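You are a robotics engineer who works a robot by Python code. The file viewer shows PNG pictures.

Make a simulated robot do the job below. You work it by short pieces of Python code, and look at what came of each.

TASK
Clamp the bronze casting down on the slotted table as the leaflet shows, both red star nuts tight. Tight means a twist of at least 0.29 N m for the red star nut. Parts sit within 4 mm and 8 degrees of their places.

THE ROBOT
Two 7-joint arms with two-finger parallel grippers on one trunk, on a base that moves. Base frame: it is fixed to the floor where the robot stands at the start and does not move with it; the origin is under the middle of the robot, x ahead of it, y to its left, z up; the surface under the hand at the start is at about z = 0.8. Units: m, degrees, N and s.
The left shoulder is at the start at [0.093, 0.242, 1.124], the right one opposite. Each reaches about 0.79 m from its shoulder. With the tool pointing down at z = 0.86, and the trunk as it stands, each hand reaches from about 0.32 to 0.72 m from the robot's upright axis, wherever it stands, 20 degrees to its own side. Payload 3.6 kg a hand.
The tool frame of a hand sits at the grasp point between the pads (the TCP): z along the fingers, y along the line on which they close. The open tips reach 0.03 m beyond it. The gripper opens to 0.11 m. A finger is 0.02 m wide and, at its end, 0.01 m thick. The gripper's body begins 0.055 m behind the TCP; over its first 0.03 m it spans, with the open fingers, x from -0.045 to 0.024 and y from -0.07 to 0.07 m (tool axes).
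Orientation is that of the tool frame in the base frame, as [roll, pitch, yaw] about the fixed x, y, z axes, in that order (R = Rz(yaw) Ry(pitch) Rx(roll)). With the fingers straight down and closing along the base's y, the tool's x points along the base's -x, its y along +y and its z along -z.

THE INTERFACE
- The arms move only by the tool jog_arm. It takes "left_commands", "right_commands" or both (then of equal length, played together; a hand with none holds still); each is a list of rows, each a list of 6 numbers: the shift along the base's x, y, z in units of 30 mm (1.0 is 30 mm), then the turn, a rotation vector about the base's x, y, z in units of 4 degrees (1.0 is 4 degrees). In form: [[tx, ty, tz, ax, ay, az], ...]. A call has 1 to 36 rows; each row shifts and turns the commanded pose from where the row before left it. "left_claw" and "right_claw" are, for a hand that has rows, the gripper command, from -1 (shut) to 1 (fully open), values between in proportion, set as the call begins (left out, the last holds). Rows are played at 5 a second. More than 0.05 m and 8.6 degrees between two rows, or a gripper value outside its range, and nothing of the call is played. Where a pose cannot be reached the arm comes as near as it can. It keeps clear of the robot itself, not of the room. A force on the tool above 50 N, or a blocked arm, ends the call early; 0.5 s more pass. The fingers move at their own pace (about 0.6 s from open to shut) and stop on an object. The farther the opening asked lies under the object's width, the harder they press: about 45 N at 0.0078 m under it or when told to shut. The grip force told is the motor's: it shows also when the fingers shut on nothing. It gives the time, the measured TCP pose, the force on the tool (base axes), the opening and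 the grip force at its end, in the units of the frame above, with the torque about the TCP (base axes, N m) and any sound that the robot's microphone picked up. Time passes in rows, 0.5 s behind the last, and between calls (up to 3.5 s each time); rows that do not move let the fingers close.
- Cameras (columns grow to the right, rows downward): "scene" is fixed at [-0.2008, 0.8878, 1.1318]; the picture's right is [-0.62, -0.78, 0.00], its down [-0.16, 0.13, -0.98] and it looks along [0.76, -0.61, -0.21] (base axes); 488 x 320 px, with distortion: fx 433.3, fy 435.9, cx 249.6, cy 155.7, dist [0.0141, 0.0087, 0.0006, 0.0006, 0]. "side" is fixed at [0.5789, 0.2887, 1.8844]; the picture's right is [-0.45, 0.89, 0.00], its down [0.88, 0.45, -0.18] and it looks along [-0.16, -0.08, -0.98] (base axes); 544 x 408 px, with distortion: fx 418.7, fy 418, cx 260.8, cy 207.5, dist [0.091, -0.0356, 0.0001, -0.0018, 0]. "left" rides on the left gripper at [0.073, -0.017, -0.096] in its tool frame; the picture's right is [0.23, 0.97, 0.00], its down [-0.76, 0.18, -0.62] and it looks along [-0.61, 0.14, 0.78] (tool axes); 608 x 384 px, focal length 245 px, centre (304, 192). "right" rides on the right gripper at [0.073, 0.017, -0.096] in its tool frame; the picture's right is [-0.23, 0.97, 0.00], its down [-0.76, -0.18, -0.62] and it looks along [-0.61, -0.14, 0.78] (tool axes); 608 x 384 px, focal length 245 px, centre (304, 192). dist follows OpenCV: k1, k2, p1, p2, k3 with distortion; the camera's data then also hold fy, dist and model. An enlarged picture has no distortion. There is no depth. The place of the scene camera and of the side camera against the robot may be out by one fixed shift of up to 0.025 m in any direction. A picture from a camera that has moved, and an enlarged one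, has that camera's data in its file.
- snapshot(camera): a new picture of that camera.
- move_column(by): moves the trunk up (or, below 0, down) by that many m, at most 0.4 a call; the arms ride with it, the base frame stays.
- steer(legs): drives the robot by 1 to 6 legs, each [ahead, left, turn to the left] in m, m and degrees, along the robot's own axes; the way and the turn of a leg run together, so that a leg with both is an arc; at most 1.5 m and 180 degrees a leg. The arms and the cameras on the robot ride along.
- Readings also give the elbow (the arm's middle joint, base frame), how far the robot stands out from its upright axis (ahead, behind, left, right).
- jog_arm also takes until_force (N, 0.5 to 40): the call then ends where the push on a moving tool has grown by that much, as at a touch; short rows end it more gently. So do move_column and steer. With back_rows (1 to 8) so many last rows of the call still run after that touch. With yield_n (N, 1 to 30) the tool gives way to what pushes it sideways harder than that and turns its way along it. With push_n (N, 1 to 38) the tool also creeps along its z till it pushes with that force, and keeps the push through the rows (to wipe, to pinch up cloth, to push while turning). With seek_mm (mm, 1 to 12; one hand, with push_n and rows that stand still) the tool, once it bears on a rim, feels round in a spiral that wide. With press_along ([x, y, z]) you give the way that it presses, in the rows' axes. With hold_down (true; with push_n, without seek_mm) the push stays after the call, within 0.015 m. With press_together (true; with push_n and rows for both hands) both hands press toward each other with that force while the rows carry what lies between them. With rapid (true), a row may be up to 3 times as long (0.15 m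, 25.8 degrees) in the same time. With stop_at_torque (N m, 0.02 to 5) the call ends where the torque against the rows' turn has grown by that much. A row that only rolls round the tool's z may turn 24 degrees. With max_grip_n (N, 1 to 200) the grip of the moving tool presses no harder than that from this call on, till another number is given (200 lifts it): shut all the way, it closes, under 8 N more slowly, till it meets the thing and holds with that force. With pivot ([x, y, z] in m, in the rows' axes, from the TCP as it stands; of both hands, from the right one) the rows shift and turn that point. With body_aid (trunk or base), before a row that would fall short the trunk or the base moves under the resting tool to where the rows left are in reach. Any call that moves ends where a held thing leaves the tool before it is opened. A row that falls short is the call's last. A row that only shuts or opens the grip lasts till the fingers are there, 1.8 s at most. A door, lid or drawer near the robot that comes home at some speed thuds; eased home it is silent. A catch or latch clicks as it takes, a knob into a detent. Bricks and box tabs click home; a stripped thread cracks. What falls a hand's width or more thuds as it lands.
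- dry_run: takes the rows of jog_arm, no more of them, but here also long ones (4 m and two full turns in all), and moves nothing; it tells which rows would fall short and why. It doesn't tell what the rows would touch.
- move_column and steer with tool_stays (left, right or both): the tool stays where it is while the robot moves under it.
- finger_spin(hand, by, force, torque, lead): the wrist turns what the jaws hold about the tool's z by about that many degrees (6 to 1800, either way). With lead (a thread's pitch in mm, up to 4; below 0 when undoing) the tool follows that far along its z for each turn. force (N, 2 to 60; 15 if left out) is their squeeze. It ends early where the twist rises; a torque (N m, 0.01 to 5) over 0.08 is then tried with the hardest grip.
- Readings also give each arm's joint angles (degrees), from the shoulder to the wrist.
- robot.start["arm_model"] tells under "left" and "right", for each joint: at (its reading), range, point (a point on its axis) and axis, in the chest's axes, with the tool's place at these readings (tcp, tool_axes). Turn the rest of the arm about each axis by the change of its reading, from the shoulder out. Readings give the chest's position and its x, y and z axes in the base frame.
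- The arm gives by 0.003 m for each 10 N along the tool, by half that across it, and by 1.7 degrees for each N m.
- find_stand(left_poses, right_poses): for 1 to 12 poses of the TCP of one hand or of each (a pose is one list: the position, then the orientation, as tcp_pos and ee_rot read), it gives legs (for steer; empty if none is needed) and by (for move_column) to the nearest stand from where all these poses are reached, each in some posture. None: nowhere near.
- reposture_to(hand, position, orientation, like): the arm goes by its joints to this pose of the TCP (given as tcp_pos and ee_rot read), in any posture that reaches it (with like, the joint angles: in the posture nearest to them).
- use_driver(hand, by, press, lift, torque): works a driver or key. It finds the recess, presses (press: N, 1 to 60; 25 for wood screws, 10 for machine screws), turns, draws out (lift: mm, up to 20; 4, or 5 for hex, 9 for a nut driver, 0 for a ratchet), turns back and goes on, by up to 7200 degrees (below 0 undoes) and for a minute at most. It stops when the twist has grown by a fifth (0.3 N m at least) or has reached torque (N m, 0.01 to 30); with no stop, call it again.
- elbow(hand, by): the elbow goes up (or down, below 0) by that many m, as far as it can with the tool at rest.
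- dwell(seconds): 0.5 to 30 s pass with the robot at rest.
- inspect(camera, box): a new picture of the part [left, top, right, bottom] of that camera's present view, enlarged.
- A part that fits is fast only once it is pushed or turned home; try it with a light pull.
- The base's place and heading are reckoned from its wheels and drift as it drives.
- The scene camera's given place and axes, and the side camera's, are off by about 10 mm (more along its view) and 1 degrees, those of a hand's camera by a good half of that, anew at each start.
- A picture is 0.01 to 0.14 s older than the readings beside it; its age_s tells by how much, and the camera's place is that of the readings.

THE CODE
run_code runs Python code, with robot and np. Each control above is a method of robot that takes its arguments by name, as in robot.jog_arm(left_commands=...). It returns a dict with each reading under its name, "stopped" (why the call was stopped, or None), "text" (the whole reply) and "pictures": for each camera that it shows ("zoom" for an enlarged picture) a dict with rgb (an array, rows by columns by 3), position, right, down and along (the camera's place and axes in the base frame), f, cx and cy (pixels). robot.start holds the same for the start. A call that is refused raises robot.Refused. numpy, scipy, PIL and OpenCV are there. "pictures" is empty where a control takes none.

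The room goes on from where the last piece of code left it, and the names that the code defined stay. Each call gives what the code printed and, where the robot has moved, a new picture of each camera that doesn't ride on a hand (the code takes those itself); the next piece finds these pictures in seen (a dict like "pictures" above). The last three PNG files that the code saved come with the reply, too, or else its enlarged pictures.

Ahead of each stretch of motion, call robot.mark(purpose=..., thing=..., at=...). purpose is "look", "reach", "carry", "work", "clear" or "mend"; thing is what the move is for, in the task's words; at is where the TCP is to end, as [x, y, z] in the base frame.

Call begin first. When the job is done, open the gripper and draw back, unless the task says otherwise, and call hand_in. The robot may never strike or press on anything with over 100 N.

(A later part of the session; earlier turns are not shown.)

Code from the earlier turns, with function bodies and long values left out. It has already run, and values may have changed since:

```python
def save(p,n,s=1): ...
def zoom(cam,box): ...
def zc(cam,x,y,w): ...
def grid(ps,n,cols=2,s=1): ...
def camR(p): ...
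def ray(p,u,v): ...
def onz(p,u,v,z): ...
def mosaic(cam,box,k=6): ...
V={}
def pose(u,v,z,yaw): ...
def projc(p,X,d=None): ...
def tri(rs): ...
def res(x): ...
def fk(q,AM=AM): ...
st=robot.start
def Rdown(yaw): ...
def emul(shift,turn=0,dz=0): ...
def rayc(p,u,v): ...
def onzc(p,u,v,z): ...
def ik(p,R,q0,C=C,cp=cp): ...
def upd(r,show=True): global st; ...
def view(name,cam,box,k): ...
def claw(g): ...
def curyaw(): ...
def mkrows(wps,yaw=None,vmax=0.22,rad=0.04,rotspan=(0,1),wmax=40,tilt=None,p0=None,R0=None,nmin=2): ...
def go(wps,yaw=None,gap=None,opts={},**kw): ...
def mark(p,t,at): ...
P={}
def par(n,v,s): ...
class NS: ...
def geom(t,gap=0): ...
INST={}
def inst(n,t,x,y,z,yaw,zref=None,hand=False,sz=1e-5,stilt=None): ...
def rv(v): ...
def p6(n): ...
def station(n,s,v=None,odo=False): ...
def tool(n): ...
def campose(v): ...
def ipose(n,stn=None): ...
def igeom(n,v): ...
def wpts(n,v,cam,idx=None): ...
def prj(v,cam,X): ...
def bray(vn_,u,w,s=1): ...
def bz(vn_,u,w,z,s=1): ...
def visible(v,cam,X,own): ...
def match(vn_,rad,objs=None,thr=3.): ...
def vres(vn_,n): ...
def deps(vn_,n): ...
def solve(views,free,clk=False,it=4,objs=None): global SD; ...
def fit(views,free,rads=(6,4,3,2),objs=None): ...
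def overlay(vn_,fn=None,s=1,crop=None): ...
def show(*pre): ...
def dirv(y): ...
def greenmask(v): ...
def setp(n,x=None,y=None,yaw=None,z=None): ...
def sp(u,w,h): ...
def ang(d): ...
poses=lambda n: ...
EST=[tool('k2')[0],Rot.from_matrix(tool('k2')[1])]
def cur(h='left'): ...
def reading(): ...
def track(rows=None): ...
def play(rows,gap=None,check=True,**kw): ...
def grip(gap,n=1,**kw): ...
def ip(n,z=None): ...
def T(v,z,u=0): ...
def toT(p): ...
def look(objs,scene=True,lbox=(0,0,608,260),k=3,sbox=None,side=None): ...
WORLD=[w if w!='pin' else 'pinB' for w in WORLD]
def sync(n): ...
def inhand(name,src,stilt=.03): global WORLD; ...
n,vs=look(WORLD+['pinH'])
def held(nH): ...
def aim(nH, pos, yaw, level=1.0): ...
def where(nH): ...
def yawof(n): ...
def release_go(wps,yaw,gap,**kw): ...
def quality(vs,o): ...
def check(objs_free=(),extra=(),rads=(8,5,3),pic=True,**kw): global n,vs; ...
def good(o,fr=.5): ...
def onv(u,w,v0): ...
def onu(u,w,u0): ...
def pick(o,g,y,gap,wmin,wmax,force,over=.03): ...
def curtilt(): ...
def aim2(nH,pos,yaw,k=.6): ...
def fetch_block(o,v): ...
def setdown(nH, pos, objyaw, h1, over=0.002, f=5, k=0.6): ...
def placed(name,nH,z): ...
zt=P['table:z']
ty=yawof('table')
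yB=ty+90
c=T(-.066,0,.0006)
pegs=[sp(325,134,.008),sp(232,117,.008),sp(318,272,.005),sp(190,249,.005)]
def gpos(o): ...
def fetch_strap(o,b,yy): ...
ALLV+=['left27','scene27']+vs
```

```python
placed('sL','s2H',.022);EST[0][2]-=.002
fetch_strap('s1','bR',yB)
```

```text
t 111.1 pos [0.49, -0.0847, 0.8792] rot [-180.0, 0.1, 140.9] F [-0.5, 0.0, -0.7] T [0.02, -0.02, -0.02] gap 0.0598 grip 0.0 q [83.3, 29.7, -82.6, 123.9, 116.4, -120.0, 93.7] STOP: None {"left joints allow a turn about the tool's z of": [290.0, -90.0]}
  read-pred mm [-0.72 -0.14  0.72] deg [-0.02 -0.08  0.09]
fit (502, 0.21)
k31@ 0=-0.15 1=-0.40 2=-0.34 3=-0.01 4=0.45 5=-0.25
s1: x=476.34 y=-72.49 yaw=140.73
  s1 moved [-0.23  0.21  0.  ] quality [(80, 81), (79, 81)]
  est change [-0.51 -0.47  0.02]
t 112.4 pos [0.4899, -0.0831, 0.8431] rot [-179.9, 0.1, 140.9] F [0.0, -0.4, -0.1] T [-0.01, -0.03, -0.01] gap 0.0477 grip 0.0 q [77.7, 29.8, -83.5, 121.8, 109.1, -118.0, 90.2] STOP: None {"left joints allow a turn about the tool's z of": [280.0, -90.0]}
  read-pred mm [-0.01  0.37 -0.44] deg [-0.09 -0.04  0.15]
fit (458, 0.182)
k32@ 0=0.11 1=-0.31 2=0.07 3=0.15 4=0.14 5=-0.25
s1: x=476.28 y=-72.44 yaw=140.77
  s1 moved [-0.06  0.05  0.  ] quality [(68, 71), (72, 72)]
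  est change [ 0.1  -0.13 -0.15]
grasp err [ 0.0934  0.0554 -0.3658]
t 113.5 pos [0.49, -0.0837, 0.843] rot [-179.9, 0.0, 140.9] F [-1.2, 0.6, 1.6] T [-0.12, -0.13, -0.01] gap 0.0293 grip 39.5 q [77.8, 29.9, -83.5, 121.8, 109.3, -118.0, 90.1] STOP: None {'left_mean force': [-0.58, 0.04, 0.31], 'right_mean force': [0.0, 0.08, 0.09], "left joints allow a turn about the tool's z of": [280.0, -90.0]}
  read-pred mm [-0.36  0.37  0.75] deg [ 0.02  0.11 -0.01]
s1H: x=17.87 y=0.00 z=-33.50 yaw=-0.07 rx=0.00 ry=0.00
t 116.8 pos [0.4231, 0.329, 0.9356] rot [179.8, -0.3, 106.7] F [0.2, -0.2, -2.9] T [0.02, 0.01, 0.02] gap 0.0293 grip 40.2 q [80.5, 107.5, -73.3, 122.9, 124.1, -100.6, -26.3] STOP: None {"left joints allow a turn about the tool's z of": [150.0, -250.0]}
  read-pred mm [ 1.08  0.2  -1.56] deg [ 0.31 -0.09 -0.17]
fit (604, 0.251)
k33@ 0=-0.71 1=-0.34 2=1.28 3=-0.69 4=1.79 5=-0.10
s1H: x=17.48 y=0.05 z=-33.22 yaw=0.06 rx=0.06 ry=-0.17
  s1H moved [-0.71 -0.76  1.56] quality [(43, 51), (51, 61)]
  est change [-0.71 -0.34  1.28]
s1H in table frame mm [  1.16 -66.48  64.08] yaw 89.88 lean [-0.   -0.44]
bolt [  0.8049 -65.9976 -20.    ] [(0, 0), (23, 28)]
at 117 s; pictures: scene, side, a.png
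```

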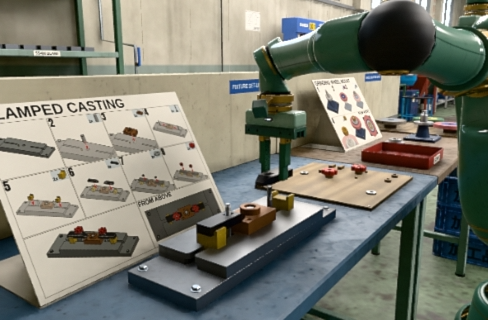

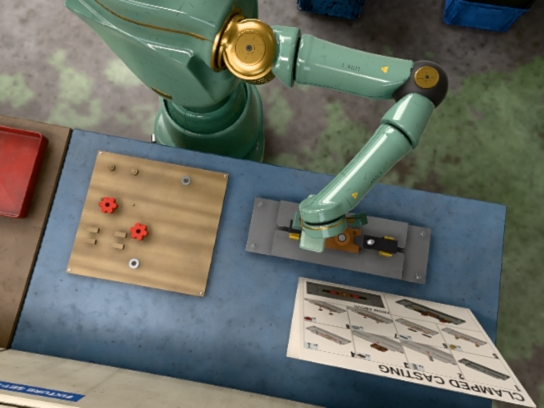

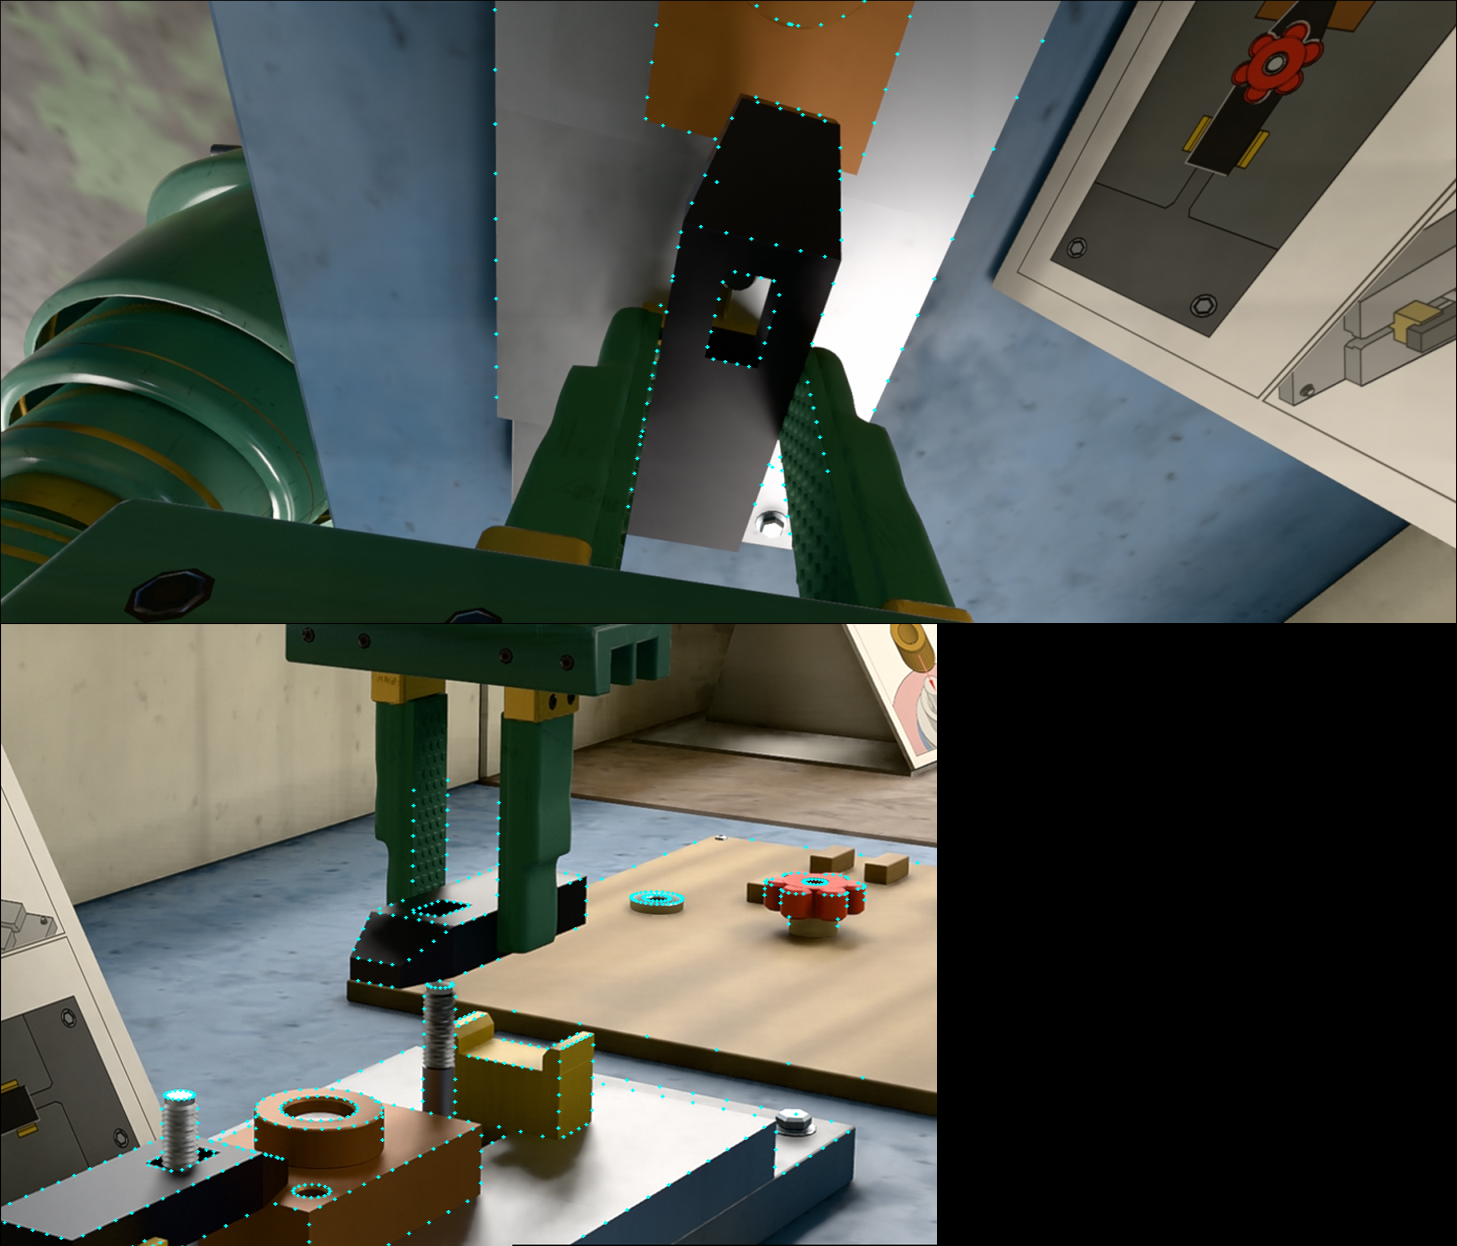

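```python
ALLV+=['left30','scene30','left31','scene31']+vs
setdown('s1H',T(-.066,zt+.022,.0007),ty+89.6,.037)
check(['s1H','bR'],['s1H']);where('s1H');print(toT(ip('bR')))
```

```text
t 119.8 pos [0.4221, 0.3297, 0.8943] rot [179.7, 0.0, 106.7] F [0.1, -0.2, -1.3] T [0.0, 0.04, 0.02] gap 0.0293 grip 40.1 q [78.5, 106.5, -79.8, 122.4, 115.7, -90.7, -30.1] STOP: stopped in row 11 (left hand): the force on the tool changed by as much as was asked; the commanded pose now lies on the row's line, as far along as the tool got {"left joints allow a turn about the tool's z of": [140.0, -210.0], 'stopped in row 11 (left hand)': "the force on the tool changed by as much as was asked; the commanded pose now lies on the row's line, as far along as the tool got"}
s1H in table frame mm [  0.58 -65.49  21.66] yaw 89.99 lean [-0.19 -0.16]
fit (631, 0.231)
k34@ 0=-0.14 1=-0.31 2=0.39 3=-0.31 4=0.61 5=-0.84
s1H: x=17.48 y=0.02 z=-33.24 yaw=0.03 rx=-0.10 ry=-0.21
bR: x=417.46 y=346.27 yaw=16.68
  s1H moved [-0.12 -0.31  0.36] quality [(35, 41), (39, 46)]
  bR moved [-0.04  0.21  0.  ] quality [(16, 24), (21, 24)]
  est change [-0.14 -0.31  0.39]
s1H in table frame mm [  0.38 -65.76  22.02] yaw 89.91 lean [-0.31 -0.19]
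[  0.8278 -65.7893 -20.    ]
at 120 s; pictures: scene, side, a.png
```

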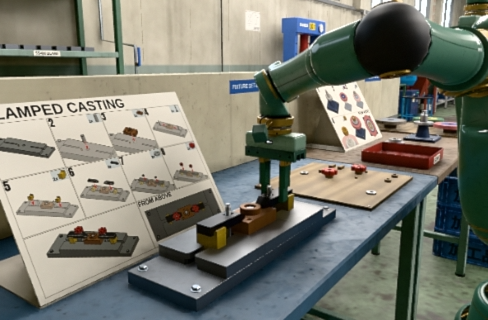

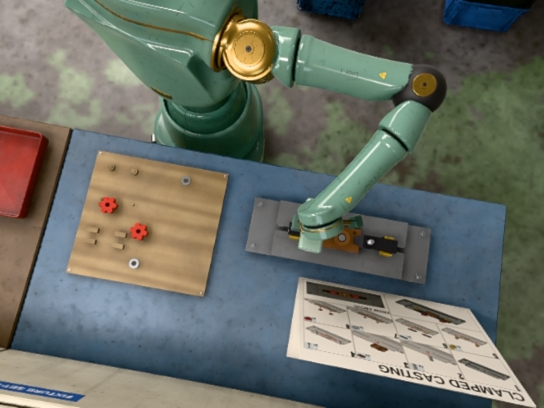

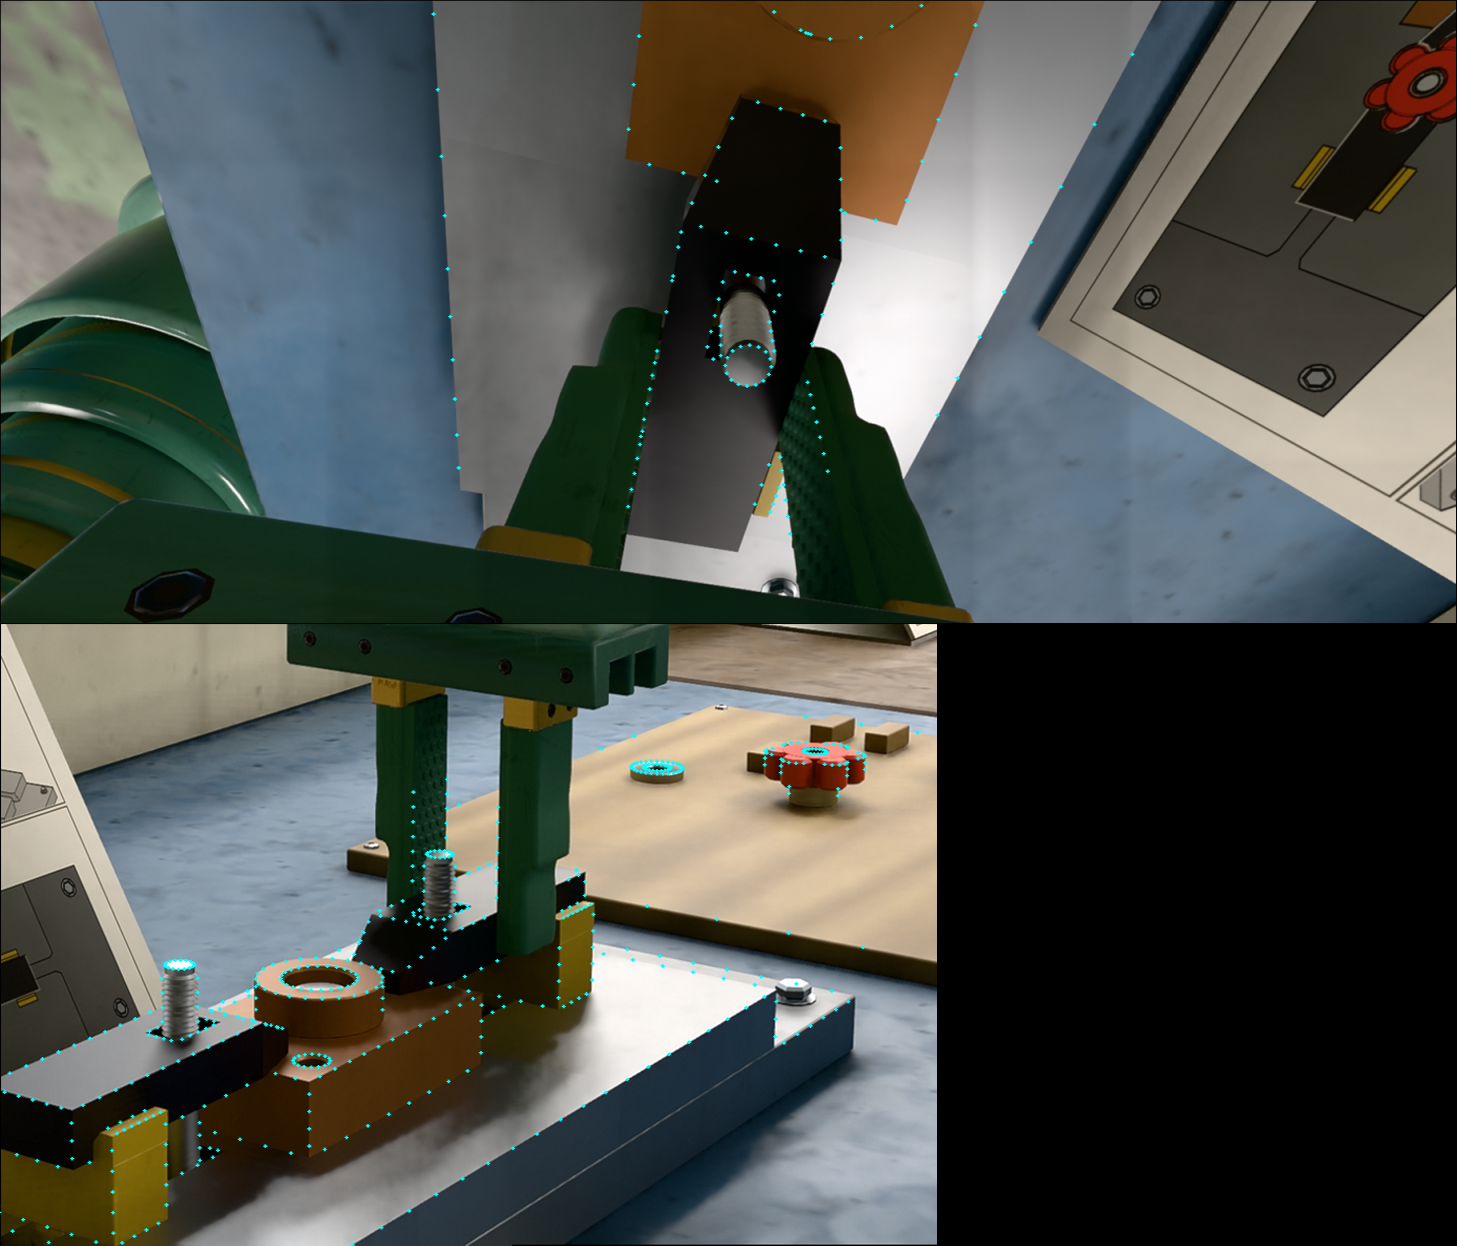

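```python
placed('sR','s1H',.022);ALLV+=vs
def renew(old,new,views=()):
    global WORLD
    I=INST[old];inst(new,I['t'],P[old+':x'],P[old+':y'],I.get('z',P.get(old+':z')),yawof(old) if old+':yaw' in P else 0,I['zref'])
    WORLD=[new if w==old else w for w in WORLD]
    for k in views: V[k]['objs']=[new if w==old else w for w in V[k]['objs']]
vv=['left30','scene30','scene33','scene34'];renew('bL','bL2',vv);print(fit(vv,lambda q:q.startswith(('bL2:x','bL2:y')),(6,4,2),objs=['bL2']),toT(ip('bL2')),quality(vv,'bL2'))
def fetch_wash(o,b,y=142):
    p,R=cur();zg=P['board:z']+.0312;g=ip(o,zg);mark('reach','washer',g)
    release_go([[p[0],p[1],.955],ip(o,.935),g+[0,0,.025]],y,.046,rad=.03,rotspan=(.15,.92),vmax=.22)
    check([o]);good(o)
    g=ip(o,zg);go([g+[0,0,.015],g],y,vmax=.06,rad=.004)
    check([o]);good(o);e=(EST[0]-ip(o,zg))*1000;print('grasp err',e);assert np.linalg.norm(e[:2])<2 and e[2]<1.2
    carry_wash(o,b,y)
def carry_wash(o,b,y):
    grip(0,2,max_grip_n=18);assert .020<st['left_finger_gap']<.026
    inhand(o+'H',o)
    p=cur()[0];e=aim(o+'H',ip(b,zt+.056+.009),y)[0];mark('carry','washer',aim(o+'H',ip(b,zt+.038),y)[0])
    go([[p[0],p[1],.963],[e[0],e[1],.963],e],y,rad=[.06,.022],vmax=.22)
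    check([o+'H'],[o+'H']);where(o+'H');print('bolt',toT(ip(b)),quality(vs,b))
fetch_wash('w1','bL2')
```

```text
(75, 0.33) [ -0.3187  66.2056 -20.    ] [(11, 24), (2, 3), (24, 24), (26, 28)]
Traceback (most recent call last):
  File "code36", line 21, in <module>
    fetch_wash('w1','bL2')
    ~~~~~~~~~~^^^^^^^^^^^^
  File "code36", line 10, in fetch_wash
    release_go([[p[0],p[1],.955],ip(o,.935),g+[0,0,.025]],y,.046,rad=.03,rotspan=(.15,.92),vmax=.22)
    ~~~~~~~~~~^^^^^^^^^^^^^^^^^^^^^^^^^^^^^^^^^^^^^^^^^^^^^^^^^^^^^^^^^^^^^^^^^^^^^^^^^^^^^^^^^^^^^^
  File "code19", line 4, in release_go
    return play([[0.]*6]+mkrows(wps,yaw,**kw),gap)
  File "code14", line 23, in play
    if 'every row is in reach' not in d['text']: raise Exception(d['text'])
                                                 ^^^^^^^^^^^^^^^^^^^^^^^^^^
Exception: left hand would fall short: row 9, 10 (row 9: joint 4 at its end (1 is at the shoulder); short by 0.041 m and 4.0 degrees; another posture of the arm reaches the last pose; with body_aid the robot looks for a place from which the rows are in reach)
at 120 s; pictures: scene, side
```

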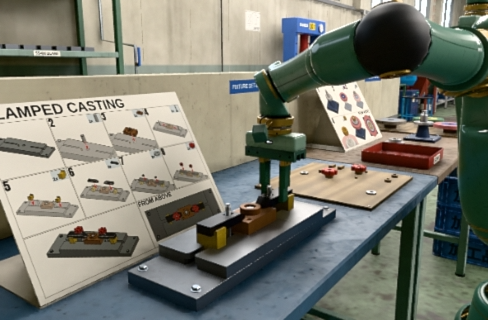

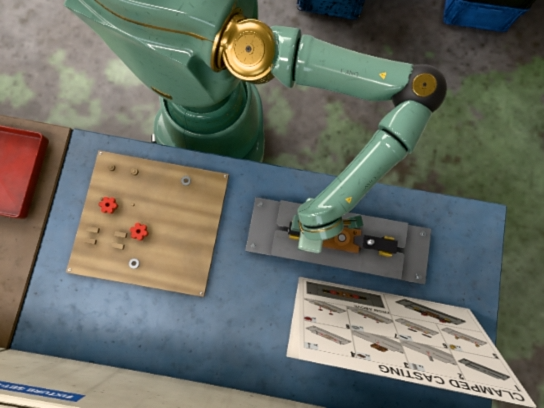

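```python
def fetch_wash(o,b,y=142,via=None):
    p,R=cur();zg=P['board:z']+.0312;g=ip(o,zg);mark('reach','washer',g)
    release_go([[p[0],p[1],.955]]+([[*via,.94]] if via else [])+[ip(o,.90),g+[0,0,.025]],y,.046,rad=[.025,.12,.025] if via else .025,rotspan=(.15,.92),vmax=.2)
    check([o]);good(o)
    g=ip(o,zg);go([g+[0,0,.015],g],y,vmax=.06,rad=.004)
    check([o]);good(o);e=(EST[0]-ip(o,zg))*1000;print('grasp err',e);assert np.linalg.norm(e[:2])<2 and e[2]<1.2
    carry_wash(o,b,y,via)
def carry_wash(o,b,y,via=None):
    grip(0,2,max_grip_n=18);assert .020<st['left_finger_gap']<.026
    inhand(o+'H',o)
    p=cur()[0];e=aim(o+'H',ip(b,zt+.056+.009),y)[0];mark('carry','washer',aim(o+'H',ip(b,zt+.038),y)[0])
    go([[p[0],p[1],.90]]+([[*via,.955]] if via else [])+[[e[0],e[1],.963],e],y,rad=[.035,.12,.022] if via else [.04,.022],vmax=.21)
    check([o+'H'],[o+'H']);where(o+'H');print('bolt',toT(ip(b)),quality(vs,b))
fetch_wash('w1','bL2',via=(.50,.11))
```

```text
t 123.5 pos [0.4373, -0.0081, 0.865] rot [179.9, 0.0, 141.7] F [-0.2, 0.1, -0.8] T [0.04, 0.01, 0.0] gap 0.0457 grip 0.0 q [76.9, 46.6, -81.3, 140.1, 112.0, -119.2, 93.1] STOP: None {"left joints allow a turn about the tool's z of": [290.0, -80.0]}
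  read-pred mm [-0.92  0.33 -1.19] deg [ 0.06 -0.12 -0.39]
fit (384, 0.183)
k35@ 0=0.11 1=-0.06 2=-0.18 3=-0.10 4=-0.05 5=-0.07
w1: x=438.33 y=-7.61
  w1 moved [-0.03 -0.03  0.  ] quality [(48, 48), (45, 48)]
  est change [ 0.11 -0.06 -0.18]
t 124.7 pos [0.4399, -0.008, 0.8419] rot [-179.6, 0.1, 142.1] F [-0.8, -0.6, 0.3] T [0.01, 0.0, -0.03] gap 0.0457 grip 0.1 q [72.5, 46.6, -81.6, 138.1, 106.4, -117.2, 90.2] STOP: None {"left joints allow a turn about the tool's z of": [280.0, -80.0]}
  read-pred mm [ 0.89 -0.19  1.  ] deg [-0.36  0.19  0.12]
fit (384, 0.17)
k36@ 0=0.23 1=-0.18 2=0.26 3=-0.13 4=-0.10 5=-0.10
w1: x=438.26 y=-7.50
  w1 moved [-0.07  0.12  0.  ] quality [(48, 48), (47, 48)]
  est change [ 0.68 -0.28  0.76]
grasp err [ 1.1949 -0.4894  1.2595]
Traceback (most recent call last):
  File "code37", line 14, in <module>
    fetch_wash('w1','bL2',via=(.50,.11))
    ~~~~~~~~~~^^^^^^^^^^^^^^^^^^^^^^^^^^
  File "code37", line 6, in fetch_wash
    check([o]);good(o);e=(EST[0]-ip(o,zg))*1000;print('grasp err',e);assert np.linalg.norm(e[:2])<2 and e[2]<1.2
                                                                            ^^^^^^^^^^^^^^^^^^^^^^^^^^^^^^^^^^^^
AssertionError
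at 125 s; pictures: scene, side, a.png
```

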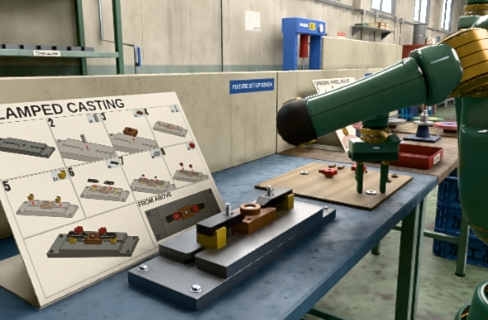

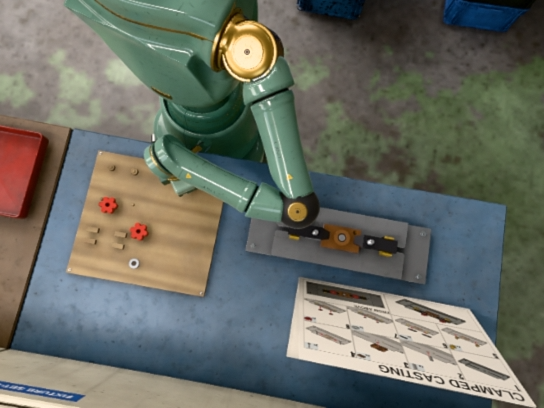

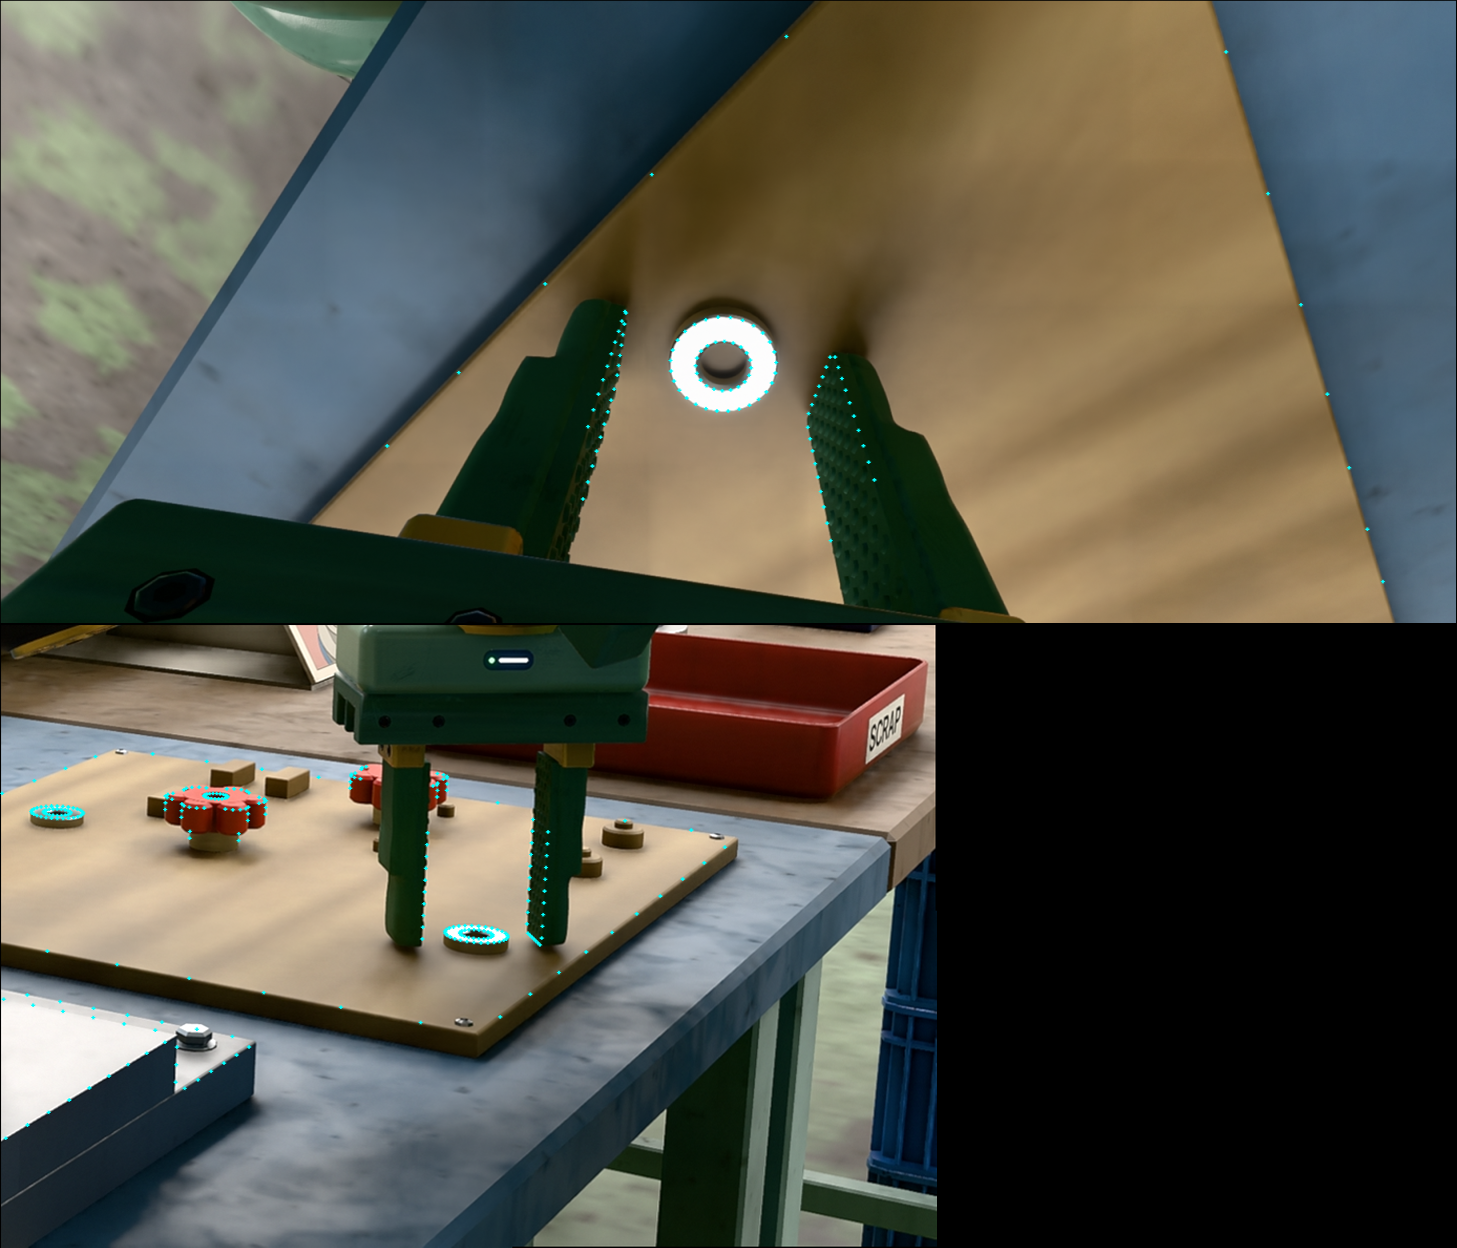

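```python
def carry_wash(o,b,y,via=None):
    d=(ip(o,P['board:z']+.0311)-EST[0])*[.6,.6,1];d[2]=min(d[2],0)
    play([[*map(float,d/.03),0,0,0]]+[[0.]*6]*2,0,check=False,max_grip_n=18)
    if st['left_grasp_force']<10: upd(robot.dwell(seconds=.8))
    assert .020<st['left_finger_gap']<.026
    inhand(o+'H',o)
    p=cur()[0];e=aim(o+'H',ip(b,zt+.056+.009),y)[0];mark('carry','washer',aim(o+'H',ip(b,zt+.038),y)[0])
    go([[p[0],p[1],.90 if via else .95]]+([[*via,.955]] if via else [])+[[e[0],e[1],.963],e],y,rad=[.035,.12,.022] if via else [.07,.022],vmax=.21)
    check([o+'H'],[o+'H']);where(o+'H');print('bolt',toT(ip(b)),quality(vs,b))
carry_wash('w1','bL2',142,(.50,.11))
```

```text
t 125.7 pos [0.4382, -0.0087, 0.8407] rot [-179.5, 0.0, 142.1] F [0.0, -0.8, 0.4] T [-0.04, -0.01, -0.05] gap 0.0256 grip 0.2 q [72.4, 46.6, -81.8, 138.1, 106.2, -117.2, 90.4] STOP: None {'left_mean force': [0.37, -0.03, 0.23], 'right_mean force': [0.24, -0.09, -0.3], "left joints allow a turn about the tool's z of": [280.0, -80.0]}
  read-pred mm [-0.93 -0.27  0.13] deg [ 0.04  0.12 -0.05]
t 126.6 pos [0.4387, -0.0083, 0.8409] rot [-179.5, 0.0, 142.1] F [-0.2, 0.0, 1.6] T [-0.03, 0.02, 0.03] gap 0.0241 grip 17.5 q [72.4, 46.6, -81.7, 138.0, 106.3, -117.2, 90.2] STOP: None {'left_mean force': [-0.14, 0.07, 1.15], 'right_mean force': [0.23, 0.24, 0.38]}
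w1H: x=0.23 y=0.00 z=-31.16 rx=0.00 ry=0.00
t 130.2 pos [0.3786, 0.4718, 0.9356] rot [179.7, 0.0, 142.2] F [-0.3, 0.6, -0.8] T [0.02, -0.02, 0.01] gap 0.0241 grip 18.0 q [87.7, 113.0, -82.0, 98.3, 126.0, -101.3, -21.1] STOP: None {"left joints allow a turn about the tool's z of": [160.0, -240.0]}
  read-pred mm [-0.19 -0.3  -0.09] deg [ 0.21 -0.24  0.17]
fit (718, 0.273)
k37@ 0=0.60 1=-0.07 2=0.88 3=-3.17 4=1.65 5=-2.30
w1H: x=-0.88 y=-0.19 z=-32.22 rx=-0.54 ry=0.64
  w1H moved [ 1.55 -0.7  -0.18] quality [(45, 46), (9, 47)]
  est change [ 0.51 -0.22  0.83]
w1H in table frame mm [ 0.86 64.92 64.73] yaw 125.3 lean [-0.96  0.23]
bolt [ -0.3187  66.2056 -20.    ] [(0, 2), (24, 28)]
at 130 s; pictures: scene, side, a.png
```

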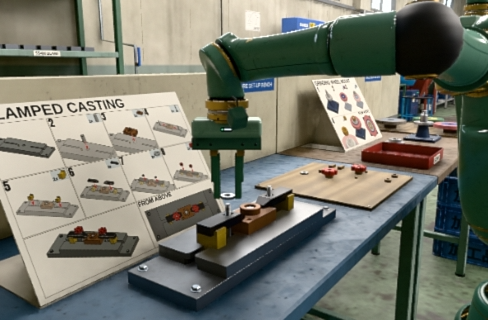

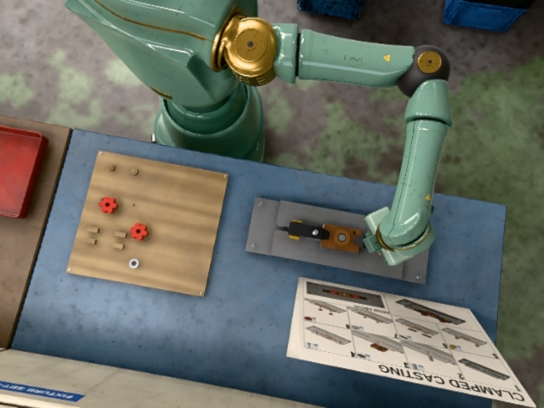

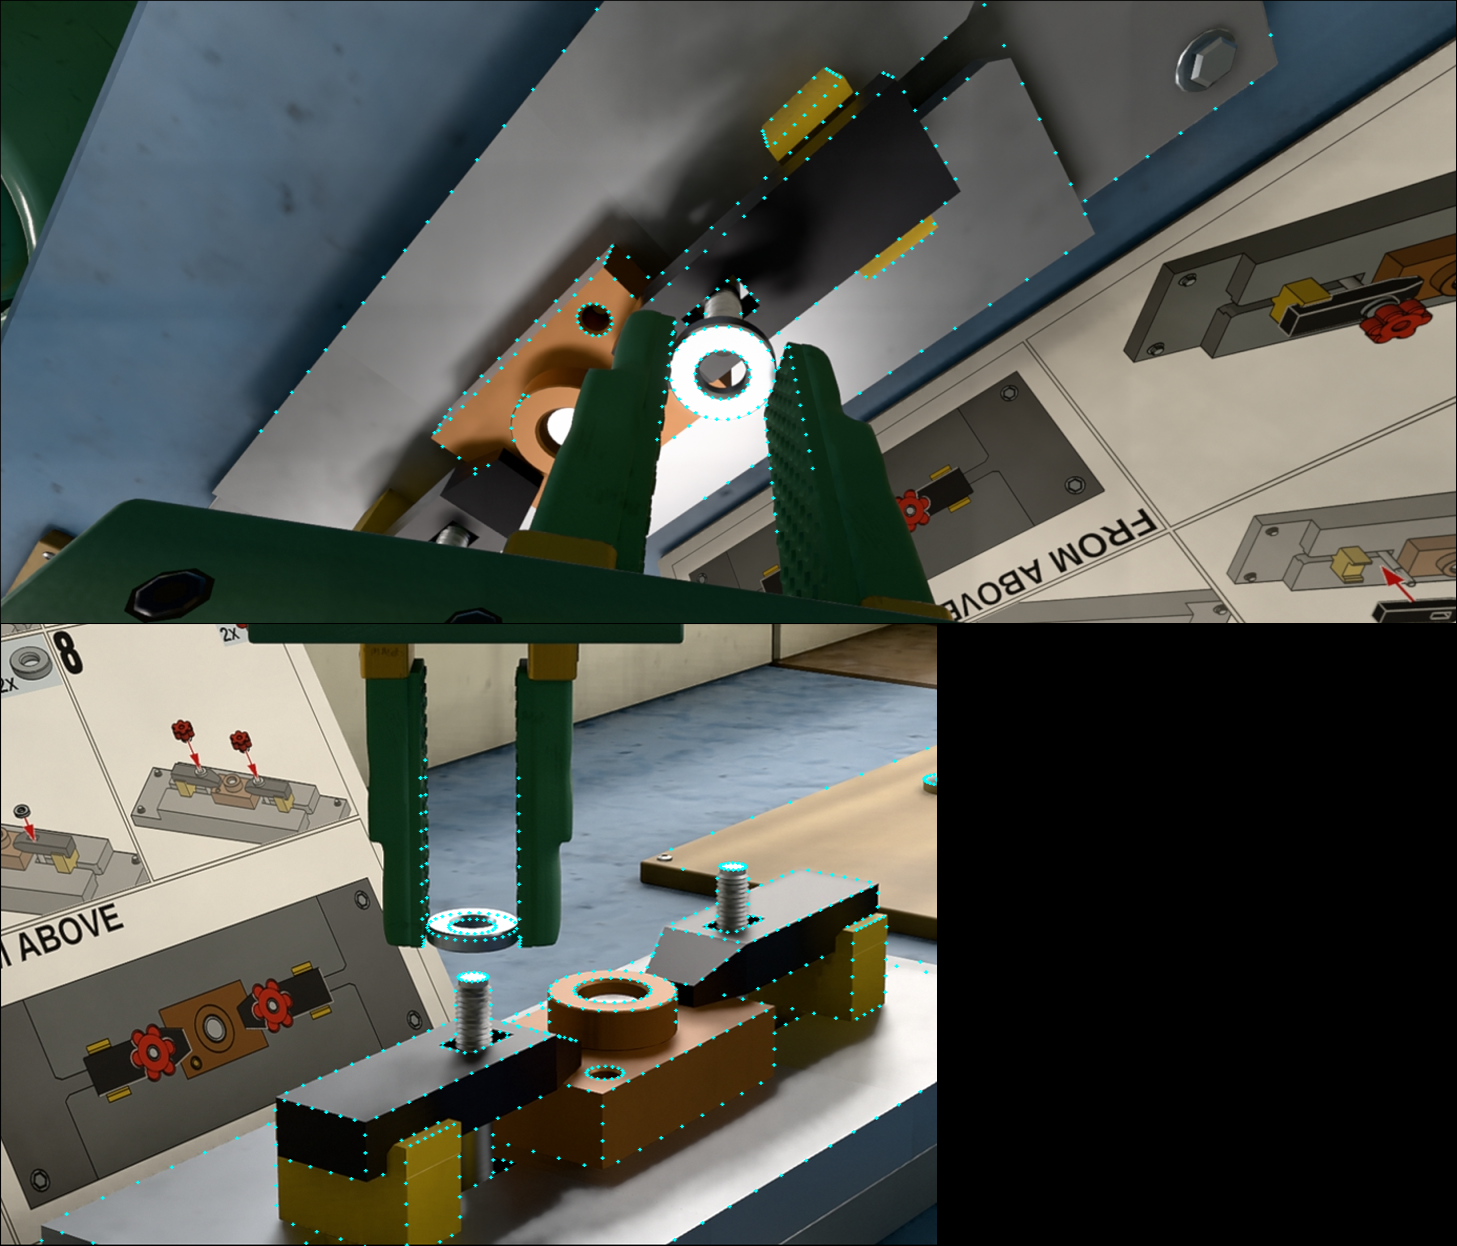

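```python
def refit_multi(nH,zs):
    best=None;keys=[q for q in P if q.startswith(nH+':')];x0=P[nH+':x'];z0=P[nH+':z']
    for z in zs:
        P[nH+':z']=z;P[nH+':x']=x0+(z-z0)*.55;P[nH+':rx']=0;P[nH+':ry']=0
        fit(vs,lambda q:q.startswith(nH+':'),(3,2,2),objs=[nH]);s_=sum(a for a,b in quality(vs,nH))
        if best is None or s_>best[0]: best=(s_,{k:P[k] for k in keys})
    P.update(best[1]);fit(vs,lambda q:q.startswith(nH+':'),(2,),objs=[nH]);show(nH+':');print(quality(vs,nH));where(nH)
refit_multi('w1H',[-.030,-.0305,-.031,-.0315])
def closeup(X,fn='a.png',w=110,s=3.5):
    ims=[]
    for k in vs:
        c=prj(V[k],campose(V[k]),X)[0];ims.append(overlay(k,s=s,crop=(c[0]-w,c[1]-w,c[0]+w,c[1]+w)))
    grid(ims,fn,2)
closeup(ip('bL2',.897))
```

```text
w1H: x=0.06 y=0.06 z=-30.55 rx=-0.24 ry=-0.19
[(46, 46), (45, 46)]
w1H in table frame mm [ 0.1  65.54 66.4 ] yaw 125.3 lean [-0.23 -0.27]
at 130 s; pictures: a.png
```

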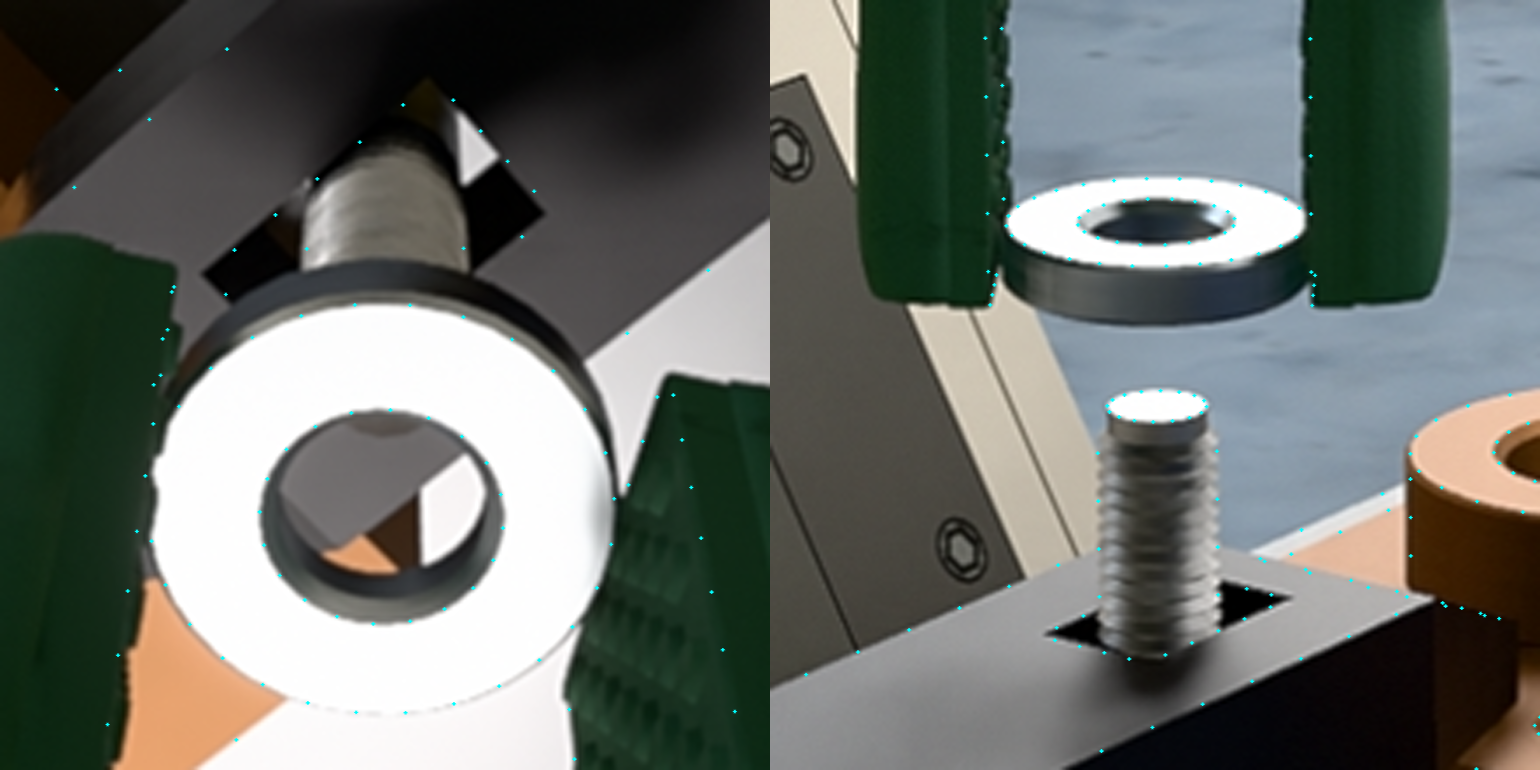

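```python
setdown('w1H',T(.066,zt+.038,-.0002),None,.022,over=.001,f=4,k=.4)
check(['w1H'],['w1H'],rads=(5,3,2));where('w1H');closeup(ip('bL2',.888),'b.png')
```

```text
t 132.4 pos [0.3783, 0.4727, 0.9089] rot [179.7, 0.1, 142.2] F [-0.6, 0.3, 2.0] T [-0.02, -0.02, -0.03] gap 0.0241 grip 17.1 q [87.7, 112.2, -86.9, 97.9, 122.4, -94.7, -24.1] STOP: stopped in row 8 (left hand): the force on the tool changed by as much as was asked; the commanded pose now lies on the row's line, as far along as the tool got {"left joints allow a turn about the tool's z of": [160.0, -240.0], 'stopped in row 8 (left hand)': "the force on the tool changed by as much as was asked; the commanded pose now lies on the row's line, as far along as the tool got"}
w1H in table frame mm [ 0.68 67.39 38.83] yaw 125.41 lean [-0.42 -0.35]
fit (644, 0.236)
k38@ 0=-0.32 1=-0.54 2=-0.39 3=0.03 4=-0.38 5=-1.12
w1H: x=-0.07 y=0.07 z=-30.73 rx=-0.02 ry=-0.32
  w1H moved [-0.21 -0.62 -0.58] quality [(30, 31), (29, 33)]
  est change [-0.32 -0.54 -0.39]
w1H in table frame mm [ 0.3  66.85 38.25] yaw 125.34 lean [-0.19 -0.33]
at 132 s; pictures: scene, side, a.png, b.png
```

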